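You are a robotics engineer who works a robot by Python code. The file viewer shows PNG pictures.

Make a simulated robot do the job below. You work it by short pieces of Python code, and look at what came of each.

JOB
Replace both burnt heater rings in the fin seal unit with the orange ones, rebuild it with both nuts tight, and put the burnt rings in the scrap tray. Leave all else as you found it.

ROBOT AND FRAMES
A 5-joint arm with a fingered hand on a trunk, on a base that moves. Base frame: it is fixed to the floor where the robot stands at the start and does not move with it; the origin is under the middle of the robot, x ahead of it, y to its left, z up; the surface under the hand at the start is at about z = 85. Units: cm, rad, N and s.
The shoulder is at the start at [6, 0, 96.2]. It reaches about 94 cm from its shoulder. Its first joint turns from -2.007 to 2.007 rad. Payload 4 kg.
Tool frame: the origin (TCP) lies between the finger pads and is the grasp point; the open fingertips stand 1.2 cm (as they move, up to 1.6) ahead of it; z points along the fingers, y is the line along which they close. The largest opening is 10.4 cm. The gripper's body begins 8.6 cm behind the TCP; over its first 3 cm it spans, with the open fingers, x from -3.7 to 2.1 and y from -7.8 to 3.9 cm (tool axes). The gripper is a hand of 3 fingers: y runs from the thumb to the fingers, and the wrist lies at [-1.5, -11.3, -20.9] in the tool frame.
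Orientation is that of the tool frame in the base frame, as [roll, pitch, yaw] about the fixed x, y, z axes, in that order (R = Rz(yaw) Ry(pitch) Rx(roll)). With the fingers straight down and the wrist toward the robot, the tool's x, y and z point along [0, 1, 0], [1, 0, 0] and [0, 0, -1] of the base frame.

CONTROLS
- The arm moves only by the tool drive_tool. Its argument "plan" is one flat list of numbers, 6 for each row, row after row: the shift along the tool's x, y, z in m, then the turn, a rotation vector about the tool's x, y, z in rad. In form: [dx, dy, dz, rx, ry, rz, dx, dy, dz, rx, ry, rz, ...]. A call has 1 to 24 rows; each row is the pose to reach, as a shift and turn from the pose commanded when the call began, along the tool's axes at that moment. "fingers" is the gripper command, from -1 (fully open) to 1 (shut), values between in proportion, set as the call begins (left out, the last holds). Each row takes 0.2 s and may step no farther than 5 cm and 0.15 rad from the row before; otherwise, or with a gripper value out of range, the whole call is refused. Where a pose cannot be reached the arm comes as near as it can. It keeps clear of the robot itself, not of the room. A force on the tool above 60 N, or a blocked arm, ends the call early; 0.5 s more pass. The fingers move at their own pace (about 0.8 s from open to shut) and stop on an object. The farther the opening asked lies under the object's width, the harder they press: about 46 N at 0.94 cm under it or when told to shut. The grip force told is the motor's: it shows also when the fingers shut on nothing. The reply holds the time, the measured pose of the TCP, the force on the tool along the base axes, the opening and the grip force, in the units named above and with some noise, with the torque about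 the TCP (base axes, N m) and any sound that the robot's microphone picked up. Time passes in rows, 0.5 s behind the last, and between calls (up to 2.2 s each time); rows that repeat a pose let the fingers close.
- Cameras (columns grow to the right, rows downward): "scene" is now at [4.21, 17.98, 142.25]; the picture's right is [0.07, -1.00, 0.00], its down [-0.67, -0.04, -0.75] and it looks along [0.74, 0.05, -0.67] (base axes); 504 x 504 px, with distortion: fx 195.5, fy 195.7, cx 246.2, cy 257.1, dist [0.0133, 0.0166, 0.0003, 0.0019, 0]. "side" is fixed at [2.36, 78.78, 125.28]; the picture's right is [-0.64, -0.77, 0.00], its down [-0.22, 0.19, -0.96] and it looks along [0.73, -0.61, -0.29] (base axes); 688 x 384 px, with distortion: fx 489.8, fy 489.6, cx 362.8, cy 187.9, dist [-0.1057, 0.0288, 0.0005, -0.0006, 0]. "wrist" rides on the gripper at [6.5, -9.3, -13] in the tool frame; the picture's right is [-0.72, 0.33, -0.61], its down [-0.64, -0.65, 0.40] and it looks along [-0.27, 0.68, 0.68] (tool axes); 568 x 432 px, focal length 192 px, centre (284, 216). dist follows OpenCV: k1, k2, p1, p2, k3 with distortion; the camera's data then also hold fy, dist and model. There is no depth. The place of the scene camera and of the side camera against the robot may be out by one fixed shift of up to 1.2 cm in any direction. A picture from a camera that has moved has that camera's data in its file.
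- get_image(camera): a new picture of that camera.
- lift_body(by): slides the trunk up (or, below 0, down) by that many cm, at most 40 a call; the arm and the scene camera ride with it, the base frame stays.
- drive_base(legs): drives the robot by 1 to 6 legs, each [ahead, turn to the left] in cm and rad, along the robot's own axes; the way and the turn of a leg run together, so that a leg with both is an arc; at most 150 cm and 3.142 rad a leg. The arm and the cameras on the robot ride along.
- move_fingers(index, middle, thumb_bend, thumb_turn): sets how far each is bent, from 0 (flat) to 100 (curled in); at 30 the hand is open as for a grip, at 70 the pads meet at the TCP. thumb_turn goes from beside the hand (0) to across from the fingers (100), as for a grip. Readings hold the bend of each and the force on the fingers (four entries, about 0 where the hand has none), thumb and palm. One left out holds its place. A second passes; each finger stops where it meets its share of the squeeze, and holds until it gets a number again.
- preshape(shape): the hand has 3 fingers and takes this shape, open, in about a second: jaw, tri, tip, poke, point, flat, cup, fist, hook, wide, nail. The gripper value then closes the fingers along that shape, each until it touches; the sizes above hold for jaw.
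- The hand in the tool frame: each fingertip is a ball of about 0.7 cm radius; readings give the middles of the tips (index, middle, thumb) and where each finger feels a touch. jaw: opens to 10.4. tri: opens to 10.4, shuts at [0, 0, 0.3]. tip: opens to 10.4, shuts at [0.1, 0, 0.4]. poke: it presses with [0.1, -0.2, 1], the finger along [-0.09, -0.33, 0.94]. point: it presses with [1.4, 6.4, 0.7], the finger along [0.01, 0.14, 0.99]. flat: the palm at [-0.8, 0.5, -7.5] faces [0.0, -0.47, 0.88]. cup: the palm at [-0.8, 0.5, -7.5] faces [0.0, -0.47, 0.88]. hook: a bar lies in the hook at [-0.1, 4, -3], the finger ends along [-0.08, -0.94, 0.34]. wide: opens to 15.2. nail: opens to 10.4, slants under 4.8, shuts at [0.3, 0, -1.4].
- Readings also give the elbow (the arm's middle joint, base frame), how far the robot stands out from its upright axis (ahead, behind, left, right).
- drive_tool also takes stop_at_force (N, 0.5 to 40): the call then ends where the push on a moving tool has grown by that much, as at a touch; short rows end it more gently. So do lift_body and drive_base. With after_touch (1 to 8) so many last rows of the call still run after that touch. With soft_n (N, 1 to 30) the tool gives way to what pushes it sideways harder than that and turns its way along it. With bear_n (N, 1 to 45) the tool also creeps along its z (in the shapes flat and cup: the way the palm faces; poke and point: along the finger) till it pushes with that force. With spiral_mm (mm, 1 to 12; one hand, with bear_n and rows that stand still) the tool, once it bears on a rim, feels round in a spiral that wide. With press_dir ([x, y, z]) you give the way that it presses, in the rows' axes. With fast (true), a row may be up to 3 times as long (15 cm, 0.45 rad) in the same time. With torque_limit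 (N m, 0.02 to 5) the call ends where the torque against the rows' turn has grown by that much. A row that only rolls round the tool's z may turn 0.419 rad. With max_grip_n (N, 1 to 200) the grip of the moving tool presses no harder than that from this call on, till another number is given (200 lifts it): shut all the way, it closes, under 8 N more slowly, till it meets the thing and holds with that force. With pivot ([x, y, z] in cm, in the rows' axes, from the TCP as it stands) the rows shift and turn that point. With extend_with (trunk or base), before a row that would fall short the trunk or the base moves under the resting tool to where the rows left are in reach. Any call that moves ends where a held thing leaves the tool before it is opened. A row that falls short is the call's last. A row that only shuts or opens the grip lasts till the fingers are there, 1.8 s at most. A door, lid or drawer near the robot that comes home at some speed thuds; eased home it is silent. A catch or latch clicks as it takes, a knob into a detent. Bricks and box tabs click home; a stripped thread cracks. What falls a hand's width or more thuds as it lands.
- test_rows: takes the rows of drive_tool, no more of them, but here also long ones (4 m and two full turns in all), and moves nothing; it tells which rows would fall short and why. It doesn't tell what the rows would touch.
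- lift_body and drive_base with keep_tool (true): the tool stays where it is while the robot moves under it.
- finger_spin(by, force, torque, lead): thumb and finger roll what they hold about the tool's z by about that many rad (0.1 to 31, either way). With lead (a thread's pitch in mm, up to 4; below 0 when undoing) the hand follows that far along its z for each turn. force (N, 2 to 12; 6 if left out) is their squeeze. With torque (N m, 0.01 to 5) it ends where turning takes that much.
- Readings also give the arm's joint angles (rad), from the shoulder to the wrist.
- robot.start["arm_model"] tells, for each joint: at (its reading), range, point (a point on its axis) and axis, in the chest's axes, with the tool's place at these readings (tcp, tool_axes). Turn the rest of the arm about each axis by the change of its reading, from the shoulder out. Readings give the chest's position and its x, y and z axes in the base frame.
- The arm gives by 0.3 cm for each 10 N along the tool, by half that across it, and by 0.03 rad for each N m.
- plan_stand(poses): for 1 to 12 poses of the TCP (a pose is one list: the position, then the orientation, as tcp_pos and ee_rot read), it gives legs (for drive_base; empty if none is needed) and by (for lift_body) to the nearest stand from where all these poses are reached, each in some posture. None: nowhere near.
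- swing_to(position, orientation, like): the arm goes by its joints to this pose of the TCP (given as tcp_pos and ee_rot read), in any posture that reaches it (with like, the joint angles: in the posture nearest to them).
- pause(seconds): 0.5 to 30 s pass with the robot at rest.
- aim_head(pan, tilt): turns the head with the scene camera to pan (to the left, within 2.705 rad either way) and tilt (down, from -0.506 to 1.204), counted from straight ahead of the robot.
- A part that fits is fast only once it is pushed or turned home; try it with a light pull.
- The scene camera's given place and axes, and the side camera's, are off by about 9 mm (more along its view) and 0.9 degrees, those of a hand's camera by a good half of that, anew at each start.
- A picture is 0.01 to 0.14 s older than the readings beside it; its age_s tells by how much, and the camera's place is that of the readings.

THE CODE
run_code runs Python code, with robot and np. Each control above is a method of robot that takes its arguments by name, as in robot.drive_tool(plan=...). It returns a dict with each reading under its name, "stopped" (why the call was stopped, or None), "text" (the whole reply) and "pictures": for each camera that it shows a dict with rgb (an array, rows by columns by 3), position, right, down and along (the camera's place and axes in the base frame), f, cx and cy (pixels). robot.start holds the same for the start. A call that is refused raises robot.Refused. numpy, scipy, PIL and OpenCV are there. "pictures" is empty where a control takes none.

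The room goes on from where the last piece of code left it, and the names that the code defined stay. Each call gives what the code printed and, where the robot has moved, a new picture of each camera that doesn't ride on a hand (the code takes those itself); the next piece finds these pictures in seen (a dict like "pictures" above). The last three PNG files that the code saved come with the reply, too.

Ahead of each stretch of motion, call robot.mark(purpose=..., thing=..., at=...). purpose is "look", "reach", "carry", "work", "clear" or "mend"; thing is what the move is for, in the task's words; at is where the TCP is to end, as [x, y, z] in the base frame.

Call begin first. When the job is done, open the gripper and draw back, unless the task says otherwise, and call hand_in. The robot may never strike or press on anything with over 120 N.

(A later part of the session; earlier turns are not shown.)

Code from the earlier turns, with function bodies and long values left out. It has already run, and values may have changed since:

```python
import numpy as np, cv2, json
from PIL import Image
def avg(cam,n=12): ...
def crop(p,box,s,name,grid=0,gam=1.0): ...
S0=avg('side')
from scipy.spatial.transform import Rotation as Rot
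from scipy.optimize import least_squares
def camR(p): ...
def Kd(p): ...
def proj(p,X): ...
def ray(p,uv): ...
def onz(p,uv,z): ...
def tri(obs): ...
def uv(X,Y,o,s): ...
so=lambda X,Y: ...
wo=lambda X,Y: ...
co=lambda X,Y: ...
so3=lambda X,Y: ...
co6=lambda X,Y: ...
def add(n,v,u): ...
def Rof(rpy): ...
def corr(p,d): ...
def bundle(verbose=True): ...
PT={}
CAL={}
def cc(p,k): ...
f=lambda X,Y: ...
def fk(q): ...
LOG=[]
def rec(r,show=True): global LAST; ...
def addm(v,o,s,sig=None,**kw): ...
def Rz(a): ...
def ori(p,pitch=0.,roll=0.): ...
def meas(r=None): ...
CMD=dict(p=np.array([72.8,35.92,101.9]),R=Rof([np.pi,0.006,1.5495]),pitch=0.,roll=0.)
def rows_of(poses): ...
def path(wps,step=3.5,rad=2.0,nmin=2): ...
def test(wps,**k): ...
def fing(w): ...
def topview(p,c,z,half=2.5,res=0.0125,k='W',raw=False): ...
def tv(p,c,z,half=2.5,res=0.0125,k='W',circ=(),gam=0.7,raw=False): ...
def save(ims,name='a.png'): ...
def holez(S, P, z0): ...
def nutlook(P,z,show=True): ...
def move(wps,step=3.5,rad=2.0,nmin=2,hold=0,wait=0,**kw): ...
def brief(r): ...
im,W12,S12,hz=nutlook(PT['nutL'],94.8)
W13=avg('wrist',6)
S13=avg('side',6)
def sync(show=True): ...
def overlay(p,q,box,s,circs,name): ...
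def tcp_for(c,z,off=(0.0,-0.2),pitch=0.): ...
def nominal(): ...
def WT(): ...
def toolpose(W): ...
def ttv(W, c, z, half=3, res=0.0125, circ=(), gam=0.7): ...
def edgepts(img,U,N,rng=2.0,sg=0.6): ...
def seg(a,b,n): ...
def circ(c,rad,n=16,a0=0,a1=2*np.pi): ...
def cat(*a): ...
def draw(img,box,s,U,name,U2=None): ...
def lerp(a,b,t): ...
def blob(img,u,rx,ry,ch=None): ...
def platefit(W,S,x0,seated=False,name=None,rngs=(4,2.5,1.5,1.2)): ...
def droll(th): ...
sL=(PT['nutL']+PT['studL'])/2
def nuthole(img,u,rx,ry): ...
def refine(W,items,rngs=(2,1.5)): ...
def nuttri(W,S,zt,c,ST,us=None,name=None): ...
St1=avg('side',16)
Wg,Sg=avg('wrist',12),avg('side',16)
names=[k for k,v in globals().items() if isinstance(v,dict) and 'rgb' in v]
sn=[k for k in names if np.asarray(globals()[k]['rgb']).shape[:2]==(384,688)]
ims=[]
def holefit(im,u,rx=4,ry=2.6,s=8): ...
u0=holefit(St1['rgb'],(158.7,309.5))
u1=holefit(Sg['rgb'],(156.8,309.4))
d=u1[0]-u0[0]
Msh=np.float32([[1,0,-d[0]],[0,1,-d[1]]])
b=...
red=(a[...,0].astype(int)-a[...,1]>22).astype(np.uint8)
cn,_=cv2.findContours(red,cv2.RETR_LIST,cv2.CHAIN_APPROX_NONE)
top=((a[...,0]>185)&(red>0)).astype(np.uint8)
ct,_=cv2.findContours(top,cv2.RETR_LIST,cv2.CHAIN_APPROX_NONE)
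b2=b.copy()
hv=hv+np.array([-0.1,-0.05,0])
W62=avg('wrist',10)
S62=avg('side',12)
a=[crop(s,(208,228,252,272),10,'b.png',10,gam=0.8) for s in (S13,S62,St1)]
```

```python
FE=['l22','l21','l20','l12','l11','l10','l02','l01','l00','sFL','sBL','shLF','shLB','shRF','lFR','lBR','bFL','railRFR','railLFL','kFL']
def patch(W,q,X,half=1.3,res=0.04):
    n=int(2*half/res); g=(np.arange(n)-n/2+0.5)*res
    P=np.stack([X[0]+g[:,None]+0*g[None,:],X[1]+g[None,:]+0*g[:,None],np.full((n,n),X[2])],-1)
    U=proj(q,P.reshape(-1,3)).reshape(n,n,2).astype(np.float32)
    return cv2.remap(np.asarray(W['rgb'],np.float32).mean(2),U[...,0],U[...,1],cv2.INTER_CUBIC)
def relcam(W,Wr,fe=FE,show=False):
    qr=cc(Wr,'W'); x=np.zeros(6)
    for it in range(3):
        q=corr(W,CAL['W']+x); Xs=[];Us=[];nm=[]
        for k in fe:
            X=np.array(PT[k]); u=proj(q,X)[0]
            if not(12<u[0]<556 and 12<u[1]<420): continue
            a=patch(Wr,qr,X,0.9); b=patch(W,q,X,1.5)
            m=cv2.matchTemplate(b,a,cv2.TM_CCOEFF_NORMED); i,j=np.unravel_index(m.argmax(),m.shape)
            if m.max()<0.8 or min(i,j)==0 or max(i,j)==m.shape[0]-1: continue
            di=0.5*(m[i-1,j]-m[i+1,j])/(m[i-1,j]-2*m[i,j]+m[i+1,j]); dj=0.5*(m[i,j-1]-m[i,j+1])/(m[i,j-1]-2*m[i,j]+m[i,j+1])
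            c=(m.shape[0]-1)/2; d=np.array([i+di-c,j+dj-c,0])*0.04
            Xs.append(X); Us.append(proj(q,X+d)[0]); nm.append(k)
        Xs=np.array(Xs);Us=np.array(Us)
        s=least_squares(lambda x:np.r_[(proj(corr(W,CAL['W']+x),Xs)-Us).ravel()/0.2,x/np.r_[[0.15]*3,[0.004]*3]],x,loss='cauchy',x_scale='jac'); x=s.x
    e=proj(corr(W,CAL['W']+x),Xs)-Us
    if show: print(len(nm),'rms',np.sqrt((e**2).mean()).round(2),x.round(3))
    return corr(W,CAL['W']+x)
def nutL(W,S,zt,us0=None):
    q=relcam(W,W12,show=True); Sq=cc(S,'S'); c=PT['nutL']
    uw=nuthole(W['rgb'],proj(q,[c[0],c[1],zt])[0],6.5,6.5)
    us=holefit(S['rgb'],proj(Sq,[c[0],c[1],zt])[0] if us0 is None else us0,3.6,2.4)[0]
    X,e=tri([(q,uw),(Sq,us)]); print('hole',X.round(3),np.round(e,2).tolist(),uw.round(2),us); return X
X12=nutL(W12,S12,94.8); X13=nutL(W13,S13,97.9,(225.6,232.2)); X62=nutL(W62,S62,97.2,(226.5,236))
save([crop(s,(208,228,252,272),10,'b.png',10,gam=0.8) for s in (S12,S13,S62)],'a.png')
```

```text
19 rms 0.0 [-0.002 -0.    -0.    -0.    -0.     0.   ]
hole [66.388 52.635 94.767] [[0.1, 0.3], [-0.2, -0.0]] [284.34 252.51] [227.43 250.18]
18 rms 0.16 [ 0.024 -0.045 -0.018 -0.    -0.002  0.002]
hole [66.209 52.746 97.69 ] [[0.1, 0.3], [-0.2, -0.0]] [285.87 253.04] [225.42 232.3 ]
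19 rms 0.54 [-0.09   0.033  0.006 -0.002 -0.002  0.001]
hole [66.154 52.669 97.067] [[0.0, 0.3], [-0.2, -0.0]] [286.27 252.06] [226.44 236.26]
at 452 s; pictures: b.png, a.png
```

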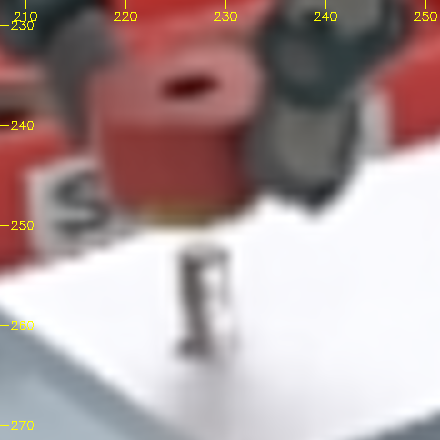

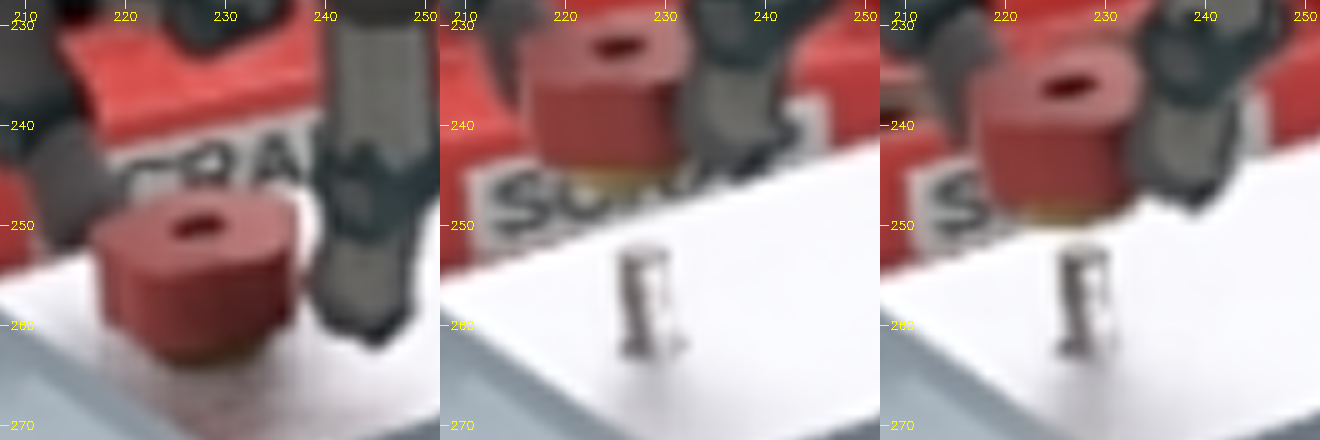

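```python
FE2=[k for k in FE if not k.startswith('sh')]
def nutL(W,S,zt,us0=None,fe=FE2):
    q=relcam(W,W12,fe,show=True); Sq=cc(S,'S'); c=PT['nutL']
    uw=nuthole(W['rgb'],proj(q,[c[0],c[1],zt])[0],6.5,6.5)
    us=holefit(S['rgb'],proj(Sq,[c[0],c[1],zt])[0] if us0 is None else us0,3.6,2.4)[0]
    X,e=tri([(q,uw),(Sq,us)]); print('hole',X.round(3),np.round(e,2).tolist(),uw.round(2),us); return X,q
X12,q12=nutL(W12,S12,94.8); X13,q13=nutL(W13,S13,97.9,(225.6,232.2)); X62,q62=nutL(W62,S62,97.2,(226.5,236))
rows=[]
for Wk,q in ((W12,q12),(W13,q13),(W62,q62)):
    ims=[]
    for X in (PT['shLF'],PT['sFL'],PT['l22'],[66.2,52.67,92.9],[66.2,52.67,94.42]):
        a=patch(Wk,q,np.array(X),1.5,0.0125)[::-1,::-1]; a=np.repeat(np.clip(a,0,255).astype(np.uint8)[...,None],3,2).copy()
        cv2.drawMarker(a,(120,120),(0,255,255),cv2.MARKER_CROSS,14,1); cv2.circle(a,(120,120),32,(0,255,0),1); ims.append(a)
    rows.append(np.hstack(ims))
Image.fromarray(np.vstack(rows)).save('a.png')
for l in LOG:
    if 100<l['t']<200: print(l['t'],l['tcp_pos'],l['gripper_width'])
```

```text
16 rms 0.0 [-0.001 -0.    -0.     0.    -0.     0.   ]
hole [66.388 52.635 94.766] [[0.1, 0.3], [-0.2, -0.0]] [284.34 252.51] [227.43 250.18]
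16 rms 0.16 [ 0.05  -0.025  0.02  -0.001 -0.001  0.002]
hole [66.201 52.747 97.693] [[0.1, 0.3], [-0.2, -0.0]] [285.87 253.04] [225.42 232.3 ]
16 rms 0.11 [-0.078  0.035  0.016 -0.002 -0.001  0.001]
hole [66.158 52.667 97.065] [[0.0, 0.3], [-0.2, -0.0]] [286.27 252.06] [226.44 236.26]
101.8 [71.72, 19.08, 87.37] 2.52
105.9 [66.19, 52.46, 94.91] 4.33
132.8 [66.22, 52.49, 94.93] 3.38
133.5 [66.17, 52.66, 95.25] 3.28
158.3 [66.24, 52.66, 95.16] 3.39
183.0 [66.22, 52.61, 95.16] 3.18
184.3 [66.25, 52.65, 95.15] 2.37
185.8 [66.27, 52.61, 97.36] 2.41
187.8 [68.52, 63.0, 87.31] 2.41
191.3 [66.8, 40.83, 95.97] 4.2
192.2 [66.9, 40.9, 96.12] 9.85
193.2 [67.05, 40.94, 92.88] 9.43
195.5 [66.97, 40.95, 92.84] 8.21
197.5 [67.09, 40.94, 95.93] 8.13
at 452 s; pictures: a.png
```

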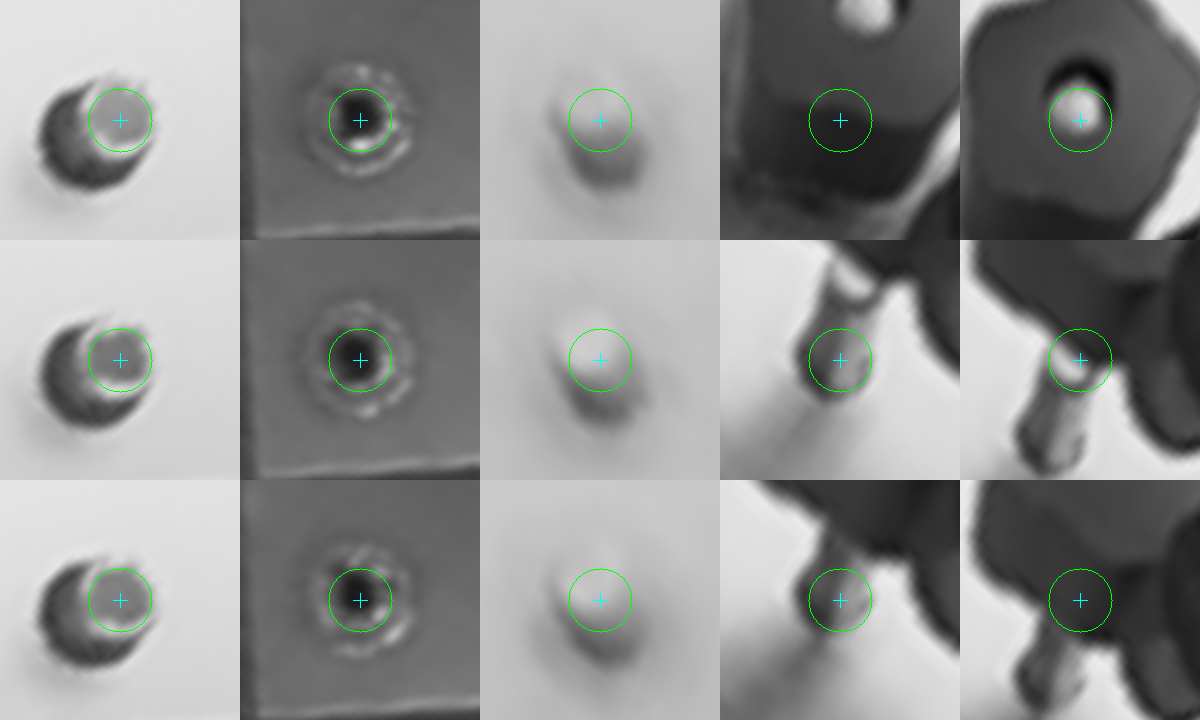

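```python
p0=CMD['p'].copy()
r=move([p0+[0.05,0.04,-0.4],p0+[0.05,0.04,-2.15]],step=0.25,stop_at_force=4)
if r['stopped']: sync()
W63=avg('wrist',10); S63=avg('side',12)
print(holez(S63,PT['nutL'],95.3))
X63,q63=nutL(W63,S63,95.3)
save([crop(s,(208,232,252,272),10,'b.png',10,gam=0.8) for s in (S12,S63)]+[ttv(W63,(0,0),-0.45,2.5,0.0125,(0.42,1.55))],'a.png')
```

```text
t 453.7 stop stopped in row 6: the force on the tool changed by as much as was asked; the commanded pose now lies on the row's line, as far along as the tool got tcp [66.12 52.73 96.15] err [0.02 0.09 1.4 ] [ 0.07 -0.19 -0.13] F [-0.1, 0.2, 2.5] M [-0.04, 0.03, -0.01] w 2.66 g 9.8 q [-0.513, -0.04, 0.0, 2.094, 0.0, 0.438, 0.0] chestz 96.11
   tips [[0.12, 1.92, 0.49], [-0.87, -0.18, -5.83], [0.1, -1.84, 0.27]] ff [8.9, 0.0, 0.0, 0.0, 9.1, 0.0]
   >> touch: [[0.06, 1.58, 0.3], -, [-0.04, -1.35, 0.29]]
   >> stopped in row 6: the force on the tool changed by as much as was asked; the commanded pose now lies on the row's line, as far along as the tool got
sync [66.12 52.65 96.21] d [0.01 0.01 1.46] [ 0.  0. -0.]
(np.float64(95.61), np.float64(4.0))
16 rms 0.1 [ 0.012  0.07   0.097 -0.002 -0.003  0.002]
hole [65.138 52.3   95.838] [[-0.4, -1.6], [1.0, -0.1]] [278.85 267.09] [231.4  245.61]
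at 454 s; pictures: scene, side, b.png, a.png
```

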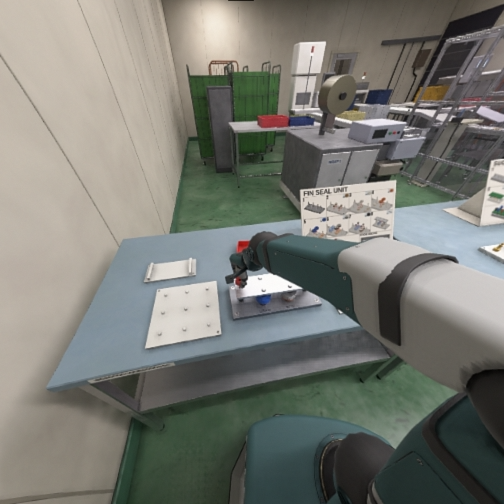

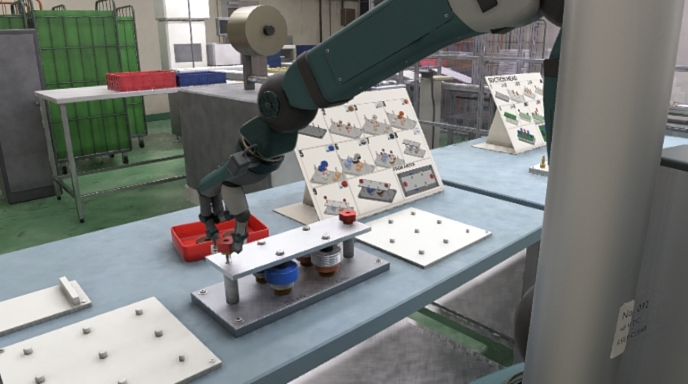

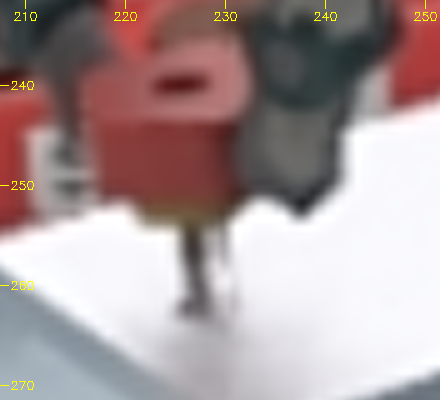

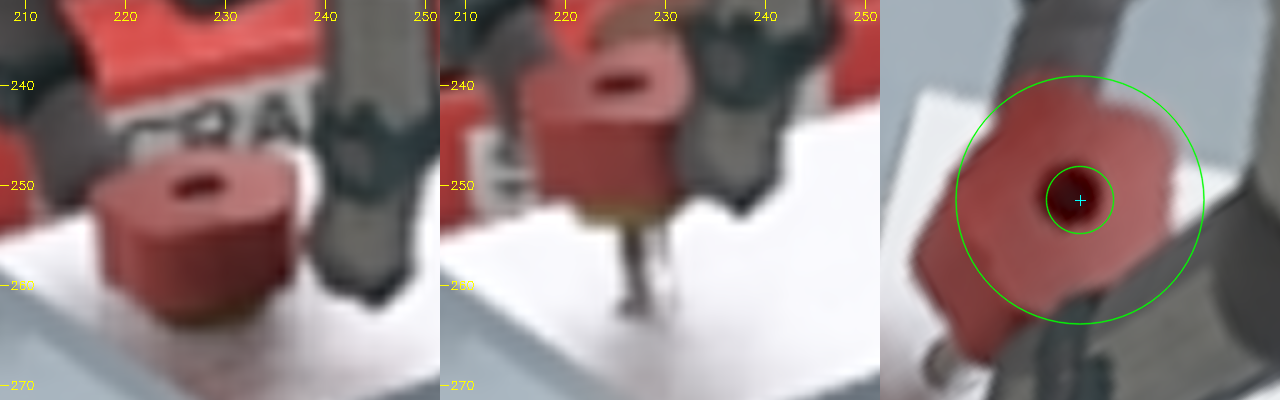

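```python
X63,q63=nutL(W63,S63,96.45,(225.5,239.8))
print(holefit(S63['rgb'],(225.5,239.8)),holefit(S62['rgb'],(226.5,236.2)),holefit(S13['rgb'],(225.5,232.2)),holefit(S12['rgb'],(227.4,250.2)))
for nm,q,Wk in (('12',q12,W12),('13',q13,W13),('62',q62,W62),('63',q63,W63)):
    Rt=camR(q).T@camR(WT()); pt=q['position']-Rt@WT()['position']; print(nm,'tcp by camera',pt.round(2))
Sq=cc(S63,'S')
ims=[]
for s in (St1,S13,S62,S63):
    box=(213,230,243,266); b=crop(s,box,12,'b.png',gam=0.8)
    for z in (92.9,94.42,96.4,97.7):
        u=proj(Sq,[66.2,52.69,z])[0]; cv2.drawMarker(b,tuple(np.int32((u-box[:2]+0.5)*12)),(0,255,0),cv2.MARKER_CROSS,10,1)
    ims.append(b)
save(ims,'a.png')
save([ttv(w,(0,-0.5),-0.45,3,0.0125,(),gam=0.6) for w in (W13,W62,W63)],'c.png')
```

```text
16 rms 0.1 [ 0.012  0.07   0.097 -0.002 -0.003  0.002]
hole [66.265 52.801 96.48 ] [[0.0, 0.2], [-0.1, -0.0]] [286.51 251.62] [225.58 239.98]
(array([225.57, 239.98]), array([0.387, 1.066]), np.float64(-4.1)) (array([226.43, 236.26]), array([0.424, 1.046]), np.float64(-9.8)) (array([225.42, 232.3 ]), array([0.432, 0.998]), np.float64(-7.4)) (array([227.43, 250.18]), array([0.434, 1.091]), np.float64(-10.1))
12 tcp by camera [66.16 52.6  94.91]
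13 tcp by camera [66.26 52.72 97.38]
62 tcp by camera [66.   52.64 96.88]
63 tcp by camera [66.12 52.73 96.21]
at 454 s; pictures: b.png, a.png, c.png
```

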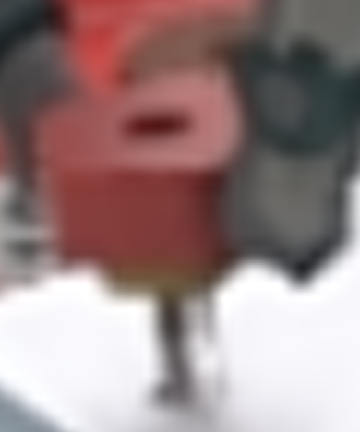

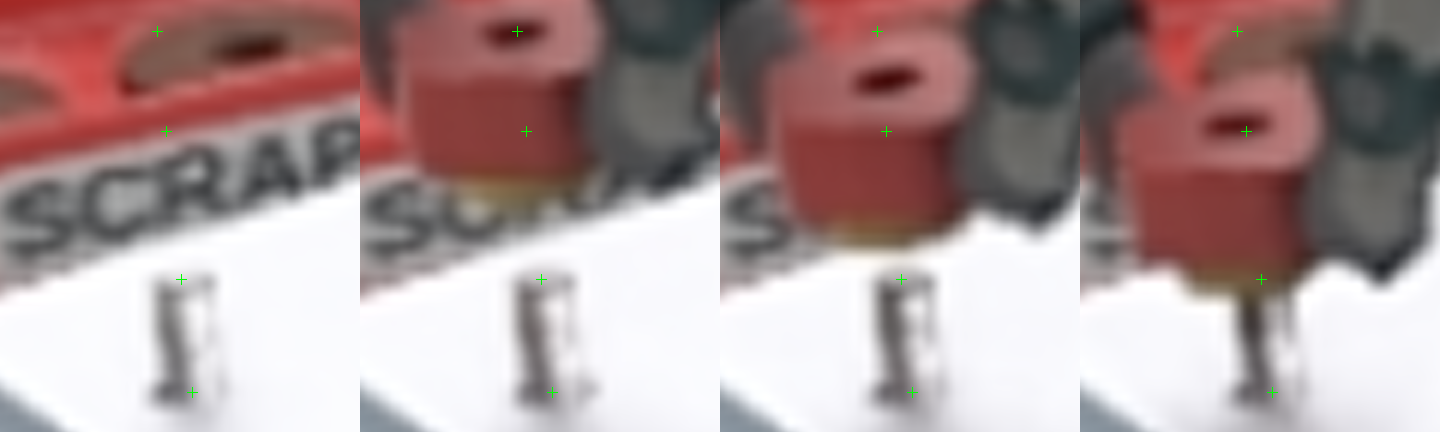

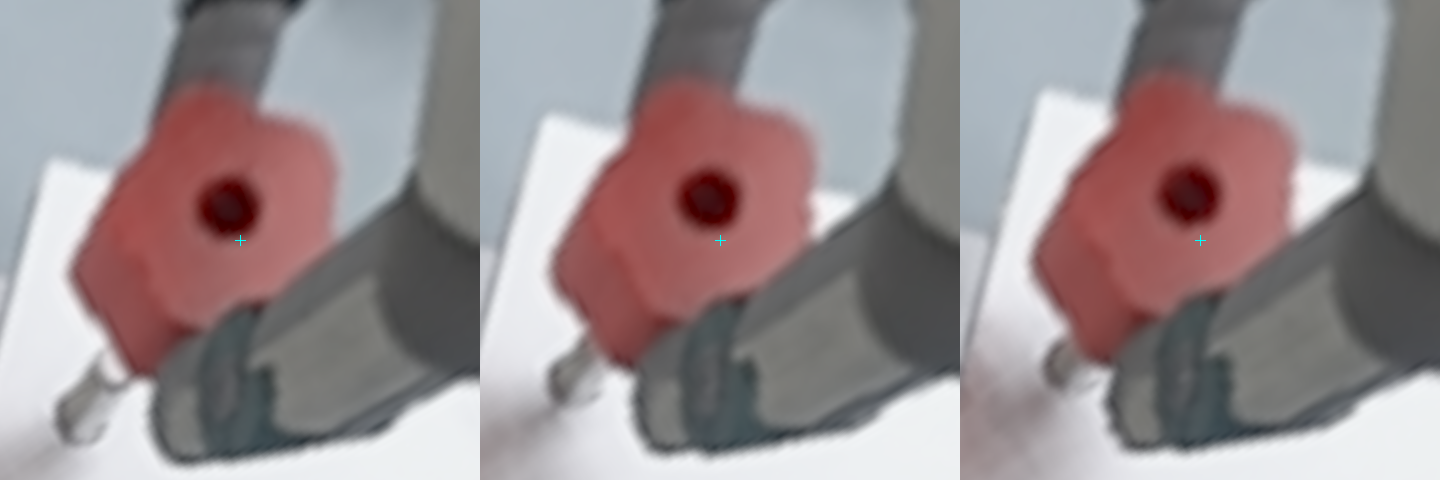

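```python
def ell(q,X,axis,r=0.42):
    a=np.array(axis,float); a/=np.linalg.norm(a); e1=np.cross(a,[1,0,0]); e1/=np.linalg.norm(e1); e2=np.cross(a,e1)
    t=np.linspace(0,2*np.pi,72,endpoint=False); return proj(q,X+r*(np.cos(t)[:,None]*e1+np.sin(t)[:,None]*e2))
def ellpar(U):
    d=U-U.mean(0); w,V=np.linalg.eigh(d.T@d/len(d)); return np.sqrt(w[0]/w[1]).round(3),np.degrees(np.arctan(V[1,1]/V[0,1])).round(1)
Rt=CMD['R']
for th in (0,4,8,12):
    ax=Rot.from_rotvec(Rt[:,1]*np.radians(th)).apply(Rt[:,2]); print(th,ax.round(3),ellpar(ell(Sq,X63,ax)),(X63+1.96*ax).round(2))
ims=[]
for S_,X,th in ((S12,np.array([66.2,52.65,94.85]),0),(S62,X62,0),(S63,X63,0),(S63,X63,7)):
    ax=Rot.from_rotvec(Rt[:,1]*np.radians(th)).apply(Rt[:,2])
    u0=proj(Sq,X)[0].astype(int); box=(u0[0]-14,u0[1]-8,u0[0]+14,u0[1]+24); b=crop(S_,box,13,'b.png',gam=0.8)
    for d,r_ in ((0,0.42),(1.96,0.9),(0,1.5)):
        U=ell(Sq,X+d*ax,ax,r_); 
        for u in U[::3]: cv2.circle(b,tuple(np.int32((u-box[:2]+0.5)*13)),1,(0,255,0),-1)
    ims.append(b)
save(ims,'a.png')
```

```text
0 [ 0.  0. -1.] (np.float64(0.371), np.float64(-6.5)) [66.26 52.8  94.52]
4 [-0.023  0.066 -0.998] (np.float64(0.328), np.float64(-3.4)) [66.22 52.93 94.52]
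8 [-0.046  0.131 -0.99 ] (np.float64(0.284), np.float64(-0.4)) [66.18 53.06 94.54]
12 [-0.068  0.196 -0.978] (np.float64(0.239), np.float64(2.5)) [66.13 53.19 94.56]
at 454 s; pictures: b.png, a.png
```

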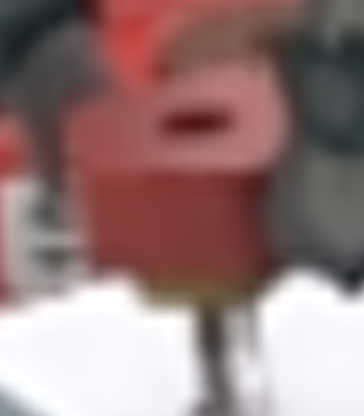

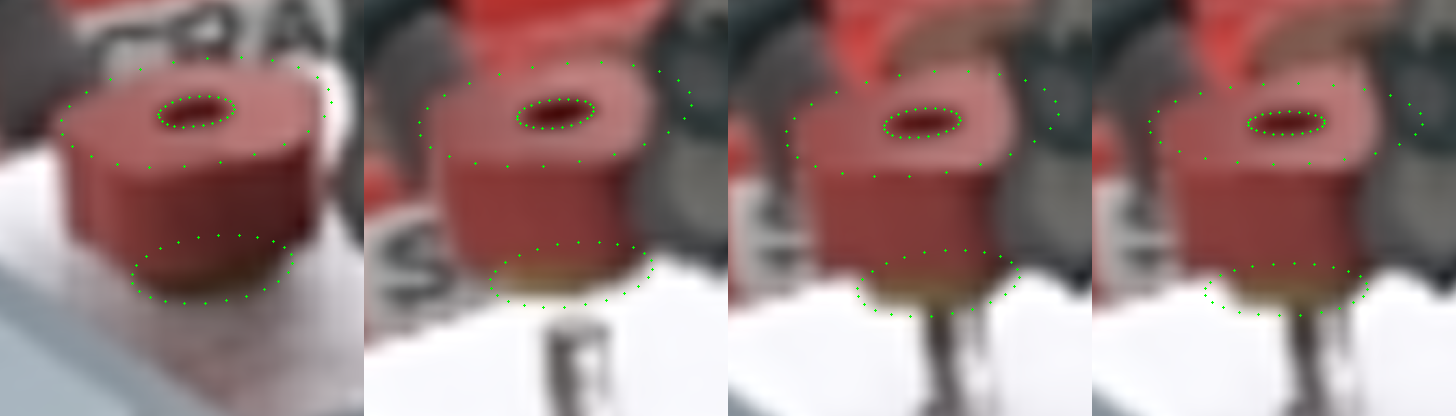

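```python
p0=CMD['p'].copy()
r=move([p0+[0,0,0.3],p0+[-0.06,-0.17,0.3]],step=0.3)
W64=avg('wrist',10); S64=avg('side',12)
X64,q64=nutL(W64,S64,96.7,(226.2,238.5))
print(holefit(S64['rgb'],(226.2,238.5)))
ims=[]
for s in (S13,S62,S63,S64):
    box=(213,230,243,266); b=crop(s,box,12,'b.png',gam=0.8)
    for z in (92.9,94.42,96.4,97.7):
        u=proj(Sq,[66.2,52.66,z])[0]; cv2.drawMarker(b,tuple(np.int32((u-box[:2]+0.5)*12)),(0,255,0),cv2.MARKER_CROSS,10,1)
    ims.append(b)
save(ims,'a.png')
save([ttv(w,(0,-0.5),-0.45,3,0.0125,(),gam=0.6) for w in (W62,W63,W64)],'b.png')
```

```text
t 454.6 stop None tcp [65.84 52.59 96.47] err [-0.22  0.11 -0.04] [ 0.01 -0.21  0.03] F [-0.2, 0.1, 0.2] M [-0.01, 0.03, 0.01] w 2.65 g 10.1 q [-0.511, -0.049, 0.0, 2.098, 0.0, 0.445, -0.002] chestz 96.11
   tips [[0.12, 1.92, 0.49], [-0.87, -0.18, -5.83], [0.1, -1.84, 0.27]] ff [8.8, 0.1, 0.0, 0.1, 8.8, 0.0]
   >> touch: [[0.06, 1.55, 0.34], -, [-0.06, -1.47, 0.27]]
16 rms 0.09 [ 0.051 -0.079  0.042 -0.002 -0.002  0.001]
hole [66.129 52.64  96.621] [[0.1, 0.3], [-0.2, -0.0]] [286.26 251.75] [227.01 239.1 ]
(array([227.  , 239.11]), array([0.401, 1.038]), np.float64(-4.3))
at 455 s; pictures: scene, side, a.png, b.png
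```

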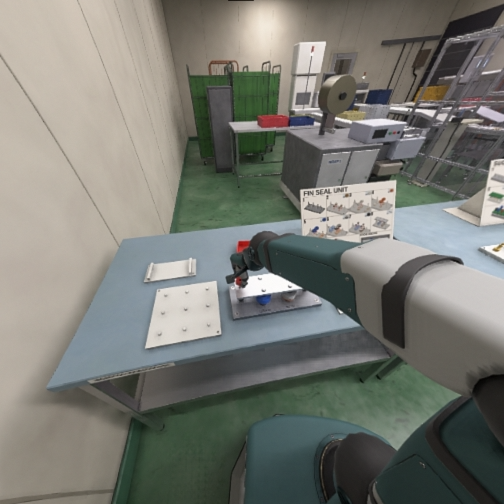

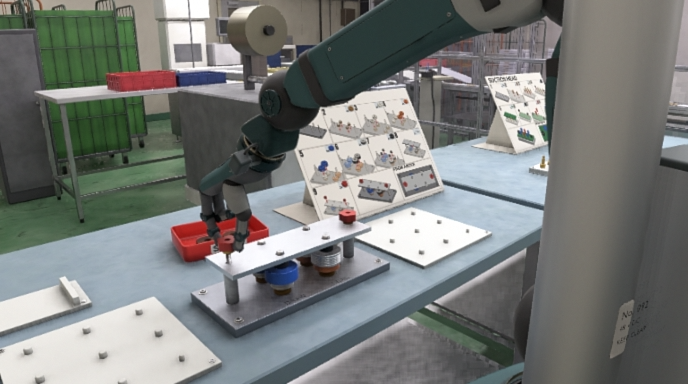

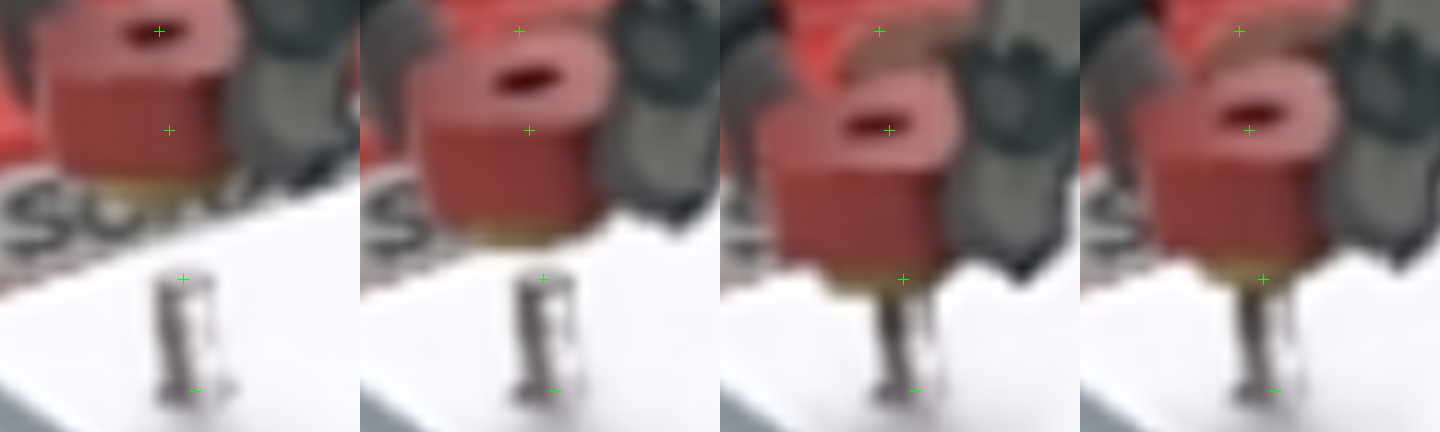

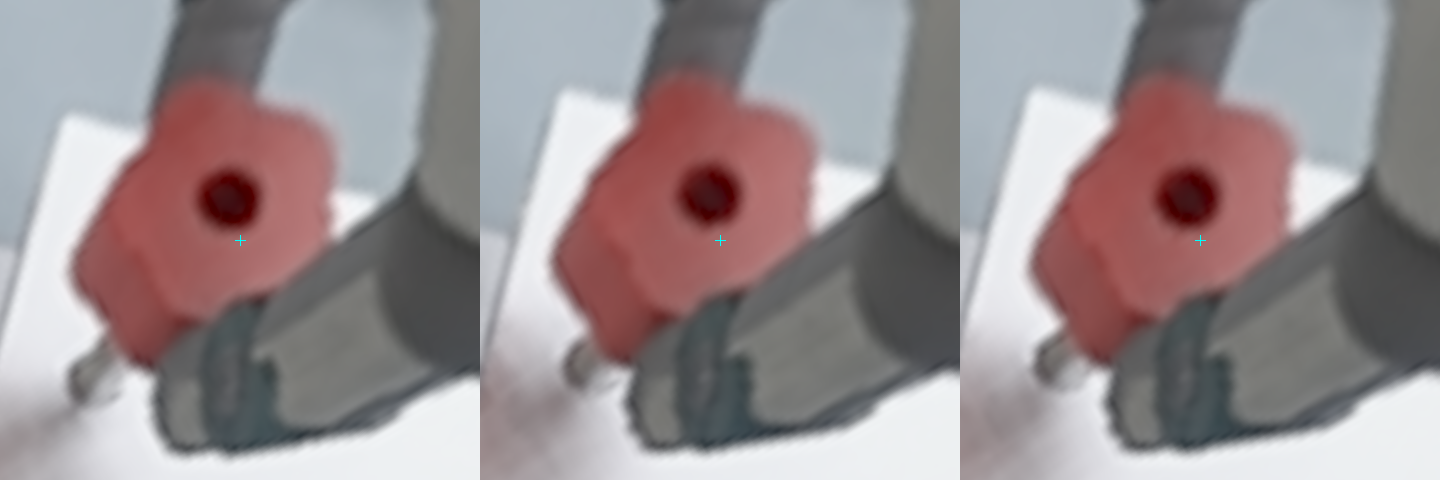

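```python
ims=[]
for Wk,q,X in ((W12,q12,[66.18,52.66,94.85]),(W13,q13,X13),(W64,q64,X64)):
    n=400; g=(np.arange(n)-n/2+0.5)*0.01
    P=np.stack([X[0]-g[:,None]+0*g[None,:],X[1]-g[None,:]+0*g[:,None],np.full((n,n),X[2])],-1)
    U=proj(q,P.reshape(-1,3)).reshape(n,n,2).astype(np.float32)
    a=cv2.remap(np.asarray(Wk['rgb'],np.float32),U[...,0],U[...,1],cv2.INTER_CUBIC); a=(255*(np.clip(a,0,255)/255)**0.7).astype(np.uint8).copy()
    for r_ in (0.42,1.2,1.5): cv2.circle(a,(200,200),int(r_*100),(0,255,0),1,cv2.LINE_AA)
    ims.append(a)
save(ims,'a.png')
print(proj(Sq,[66.18,52.66,94.85]))
ims=[]
for Wk,q in ((W13,q13),(W62,q62),(W64,q64)):
    u0=proj(q,[66.2,52.66,93.6])[0].astype(int); box=(u0[0]-12,u0[1]-12,u0[0]+12,u0[1]+12); b=crop(Wk,box,18,'b.png',gam=0.8)
    for z in (92.89,94.4):
        for u in ell(q,np.array([66.2,52.66,z]),[0,0,1],0.4)[::3]: cv2.circle(b,tuple(np.int32((u-box[:2]+0.5)*18)),1,(0,255,0),-1)
    ims.append(b)
save(ims,'b.png')
```

```text
[[227.61212103 250.14532701]]
at 455 s; pictures: a.png, b.png
```

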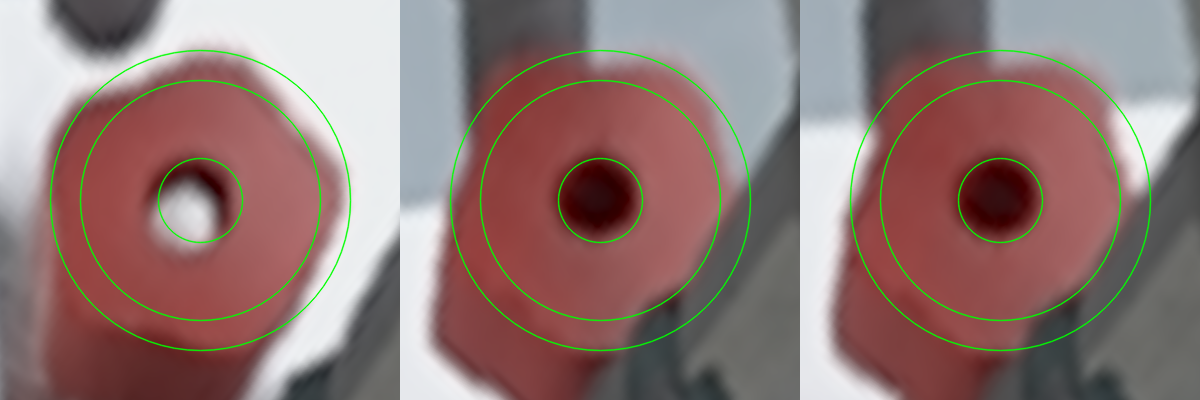

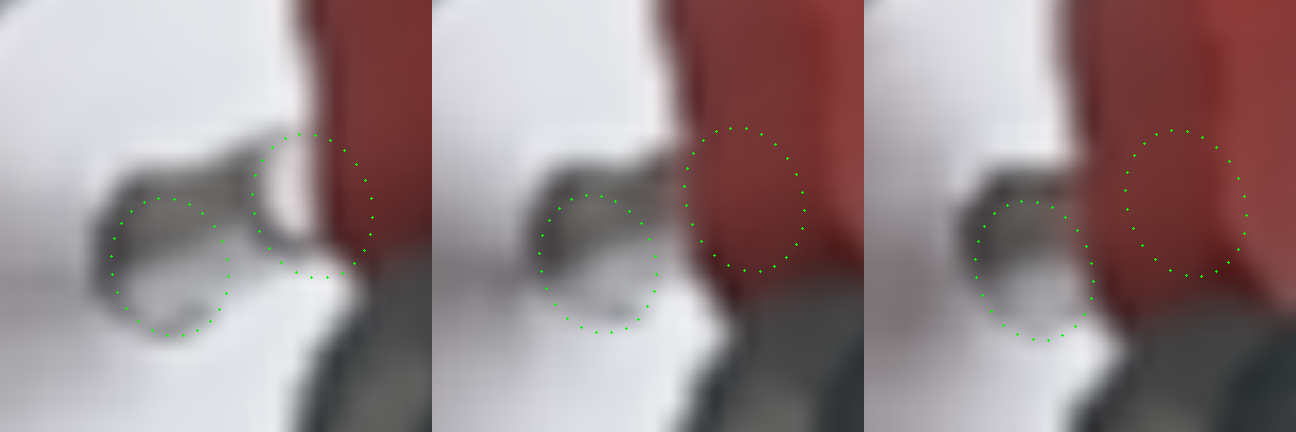

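```python
p0=CMD['p'].copy()
r=move([p0+[-0.02,-0.05,-0.1],p0+[-0.02,-0.05,-0.8],[p0[0]-0.02,p0[1]+0.03,94.75]],step=0.2,nmin=1,stop_at_force=3)
if r['stopped']: sync()
W65=avg('wrist',10); S65=avg('side',12)
zt=meas(r)[0][2]+0.27
X65,q65=nutL(W65,S65,zt)
print(holez(S65,PT['nutL'],zt))
save([crop(s,(208,232,252,272),10,'b.png',10,gam=0.8) for s in (S12,S65)]+[ttv(W65,(0,0),-0.45,2.5,0.0125,(0.42,1.55))],'a.png')
```

```text
t 456.9 stop stopped in row 9: the force on the tool changed by as much as was asked; the commanded pose now lies on the row's line, as far along as the tool got tcp [66.01 52.57 95.06] err [-0.03  0.06  0.31] [ 0.07 -0.19 -0.01] F [-1.4, -0.7, -0.1] M [0.02, 0.02, -0.01] w 2.66 g 10.4 q [-0.513, -0.031, 0.0, 2.117, 0.0, 0.407, 0.0] chestz 96.11
   tips [[0.05, 2.04, 0.35], [-0.87, -0.18, -5.83], [0.1, -1.84, 0.27]] ff [8.3, 0.1, 0.0, 0.0, 9.1, 0.1]
   >> touch: [[0.17, 1.69, 0.35], -, [0.05, -1.38, 0.25]]
   >> stopped in row 9: the force on the tool changed by as much as was asked; the commanded pose now lies on the row's line, as far along as the tool got
sync [66.03 52.48 95.1 ] d [-0.   -0.03  0.35] [ 0.05 -0.02 -0.03]
16 rms 0.12 [ 0.013  0.006 -0.119 -0.001 -0.001  0.001]
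hole [66.156 52.716 95.351] [[0.0, 0.1], [-0.1, -0.0]] [286.14 251.89] [227.1  247.17]
(np.float64(95.325), np.float64(-0.12))
at 457 s; pictures: scene, side, b.png, a.png
```

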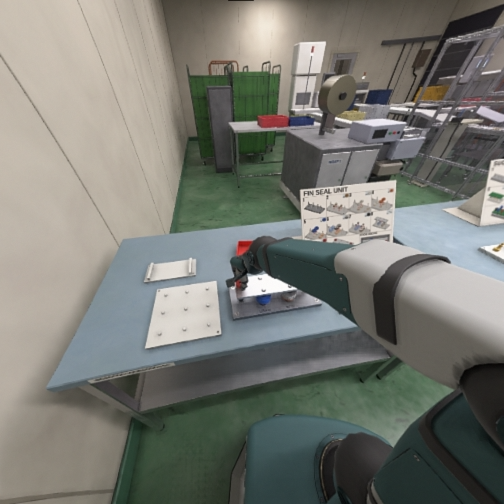

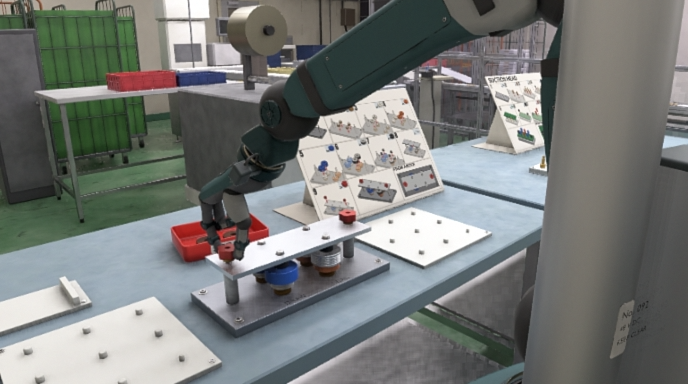

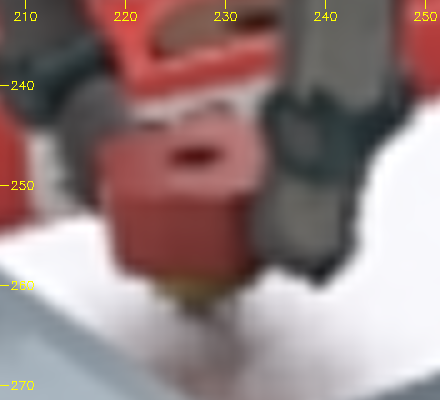

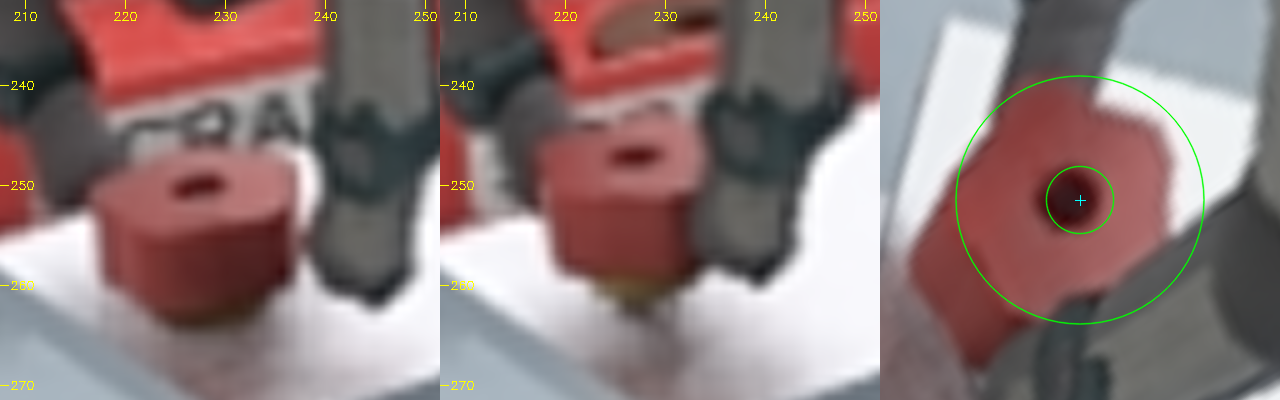

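```python
robot.mark(purpose='work',thing='left nut',at=[float(x) for x in CMD['p']])
r=rec(robot.finger_spin(by=7.0,force=10),False); brief(r)
im,W66,S66,h=nutlook(PT['nutL'],95.15)
save([im],'a.png'); sync()
```

```text
t 477.4 stop None tcp [66.05 52.53 95.04] err [ 0.02  0.05 -0.06] [ 0.02 -0.17  0.02] F [-0.3, 0.1, -0.3] M [0.01, -0.01, -0.02] w 3.24 g 0.1 q [-0.513, -0.031, 0.0, 2.117, 0.0, 0.407, -0.002] chestz 96.11
   tips [[0.69, 2.3, 0.35], [-0.89, -0.33, -5.12], [-0.57, -2.21, 0.26]] ff [0.0, 0.0, 0.0, 0.0, 0.0, 0.0]
   >> fingers rolled: 6.964
   >> strokes: 10
nut top (np.float64(95.15), np.float64(-0.02))
sync [66.02 52.48 95.06] d [-0.02 -0.   -0.03] [-0.  0. -0.]
at 477 s; pictures: scene, side, b.png, a.png
```

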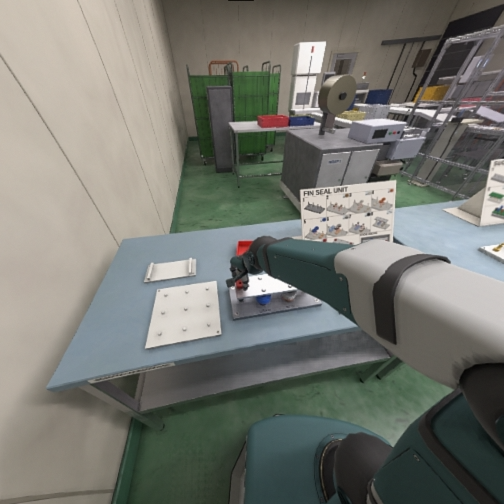

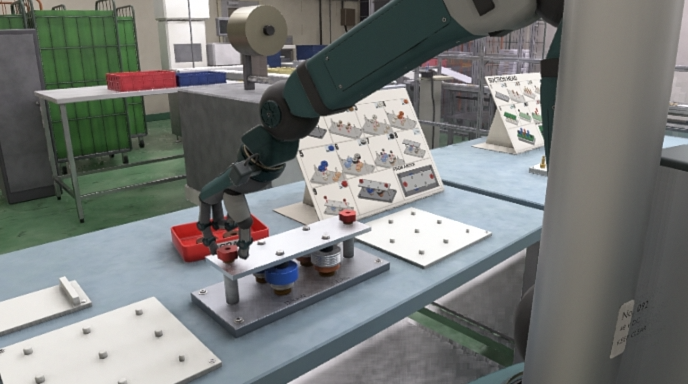

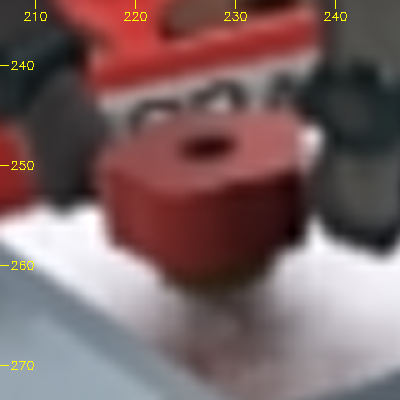

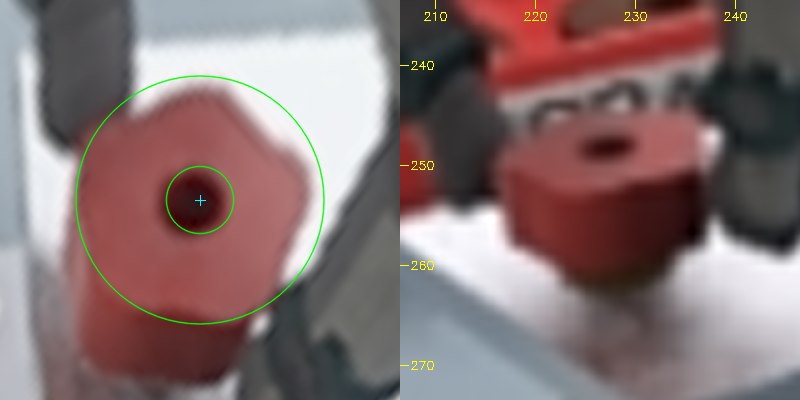

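```python
p0=CMD['p'].copy()
robot.mark(purpose='work',thing='left nut',at=[float(p0[0]),float(p0[1]+0.04),94.62])
r=move([[p0[0],p0[1]+0.04,94.62]],step=0.5,nmin=1,stop_at_force=6)
if r['stopped']: sync()
r=rec(robot.finger_spin(by=7.5,force=12),False); brief(r)
im,W67,S67,h=nutlook(PT['nutL'],94.98)
save([im],'a.png')
```

```text
t 478.1 stop None tcp [66.06 52.56 94.67] err [0.04 0.04 0.05] [ 0.03 -0.09 -0.04] F [0.6, -0.2, 0.7] M [0.0, -0.02, -0.02] w 3.4 g 0.2 q [-0.513, -0.026, 0.0, 2.124, 0.0, 0.394, 0.0] chestz 96.11
   tips [[0.01, 2.43, 0.4], [-0.91, -0.39, -4.71], [0.04, -2.48, 0.33]] ff [0.0, 0.1, 0.0, 0.0, 0.1, 0.1]
t 502.9 stop None tcp [66.09 52.51 94.64] err [ 0.07 -0.01  0.02] [ 0.01 -0.21 -0.04] F [-0.1, -0.4, 1.2] M [-0.02, 0.01, 0.01] w 2.84 g 0.1 q [-0.511, -0.026, 0.0, 2.124, 0.0, 0.394, -0.002] chestz 96.11
   tips [[0.86, 2.35, 0.35], [-0.77, -0.34, -5.1], [-0.75, -2.18, 0.31]] ff [0.0, 0.0, 0.0, 0.1, 0.1, 0.0]
   >> mean force: [-0.51, -0.3, 0.12]
   >> fingers rolled: 7.505
   >> strokes: 11
nut top (np.float64(94.95), np.float64(-0.03))
at 503 s; pictures: scene, side, b.png, a.png
```

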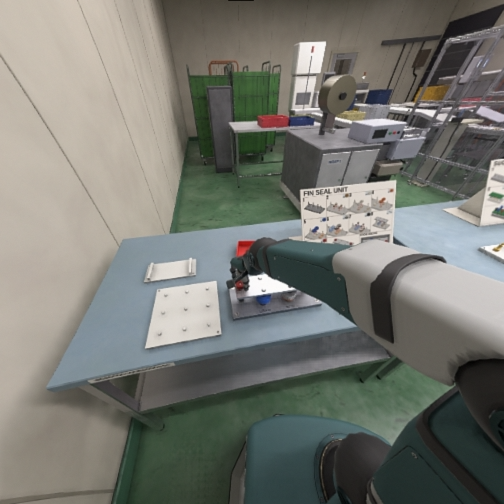

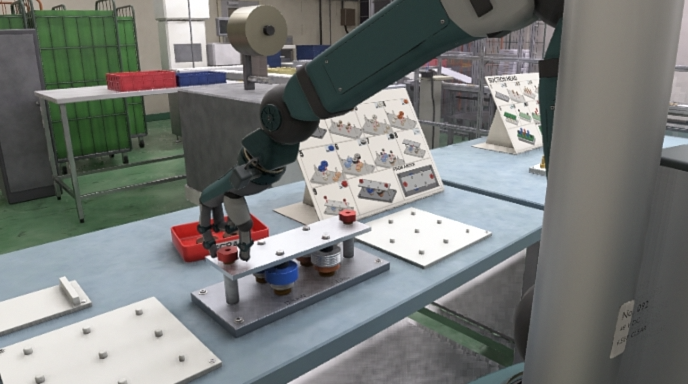

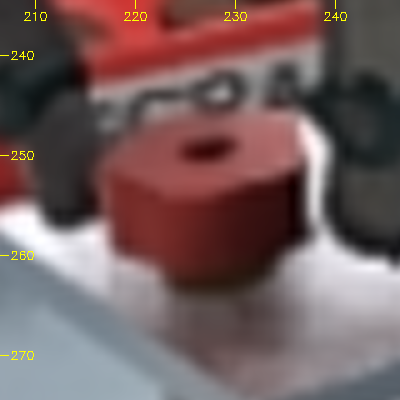

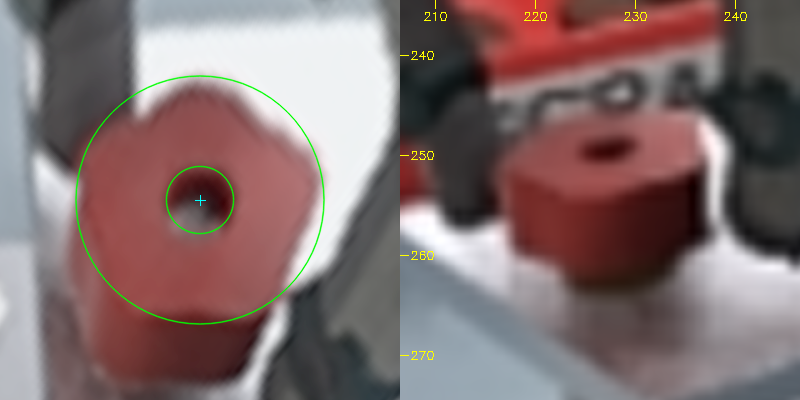

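```python
r=rec(robot.finger_spin(by=7.5,force=12),False); brief(r)
im,W68,S68,h=nutlook(PT['nutL'],94.83)
print(holez(S12,PT['nutL'],94.83),holez(S0,PT['nutL'],94.83))
save([tv(W12,PT['nutL'],94.83,circ=(0.42,1.55)),im],'a.png')
save([crop(s,(208,238,248,270),12,'b.png',10) for s in (S12,S68)],'b.png')
```

```text
t 523.7 stop it turns too hard, or the strokes slip, at about 0.31 N m tcp [66.09 52.53 94.64] err [0.07 0.01 0.02] [ 0.01 -0.21 -0.04] F [0.7, 0.6, 0.7] M [-0.02, -0.01, -0.01] w 3.11 g 0.0 q [-0.511, -0.026, 0.0, 2.124, 0.0, 0.393, -0.002] chestz 96.11
   tips [[-0.01, 2.52, 0.42], [-0.91, -0.31, -5.19], [-0.04, -2.32, 0.2]] ff [0.0, 0.1, 0.0, 0.1, 0.0, 0.0]
   >> mean force: [-2.24, -0.97, 0.01]
   >> fingers rolled: 6.004
   >> strokes: 9
   >> stopped: it turns too hard, or the strokes slip, at about 0.31 N m
nut top (np.float64(94.83), np.float64(-0.03))
(np.float64(94.84), np.float64(-0.08)) (np.float64(94.85), np.float64(0.06))
at 524 s; pictures: scene, side, a.png, b.png
```

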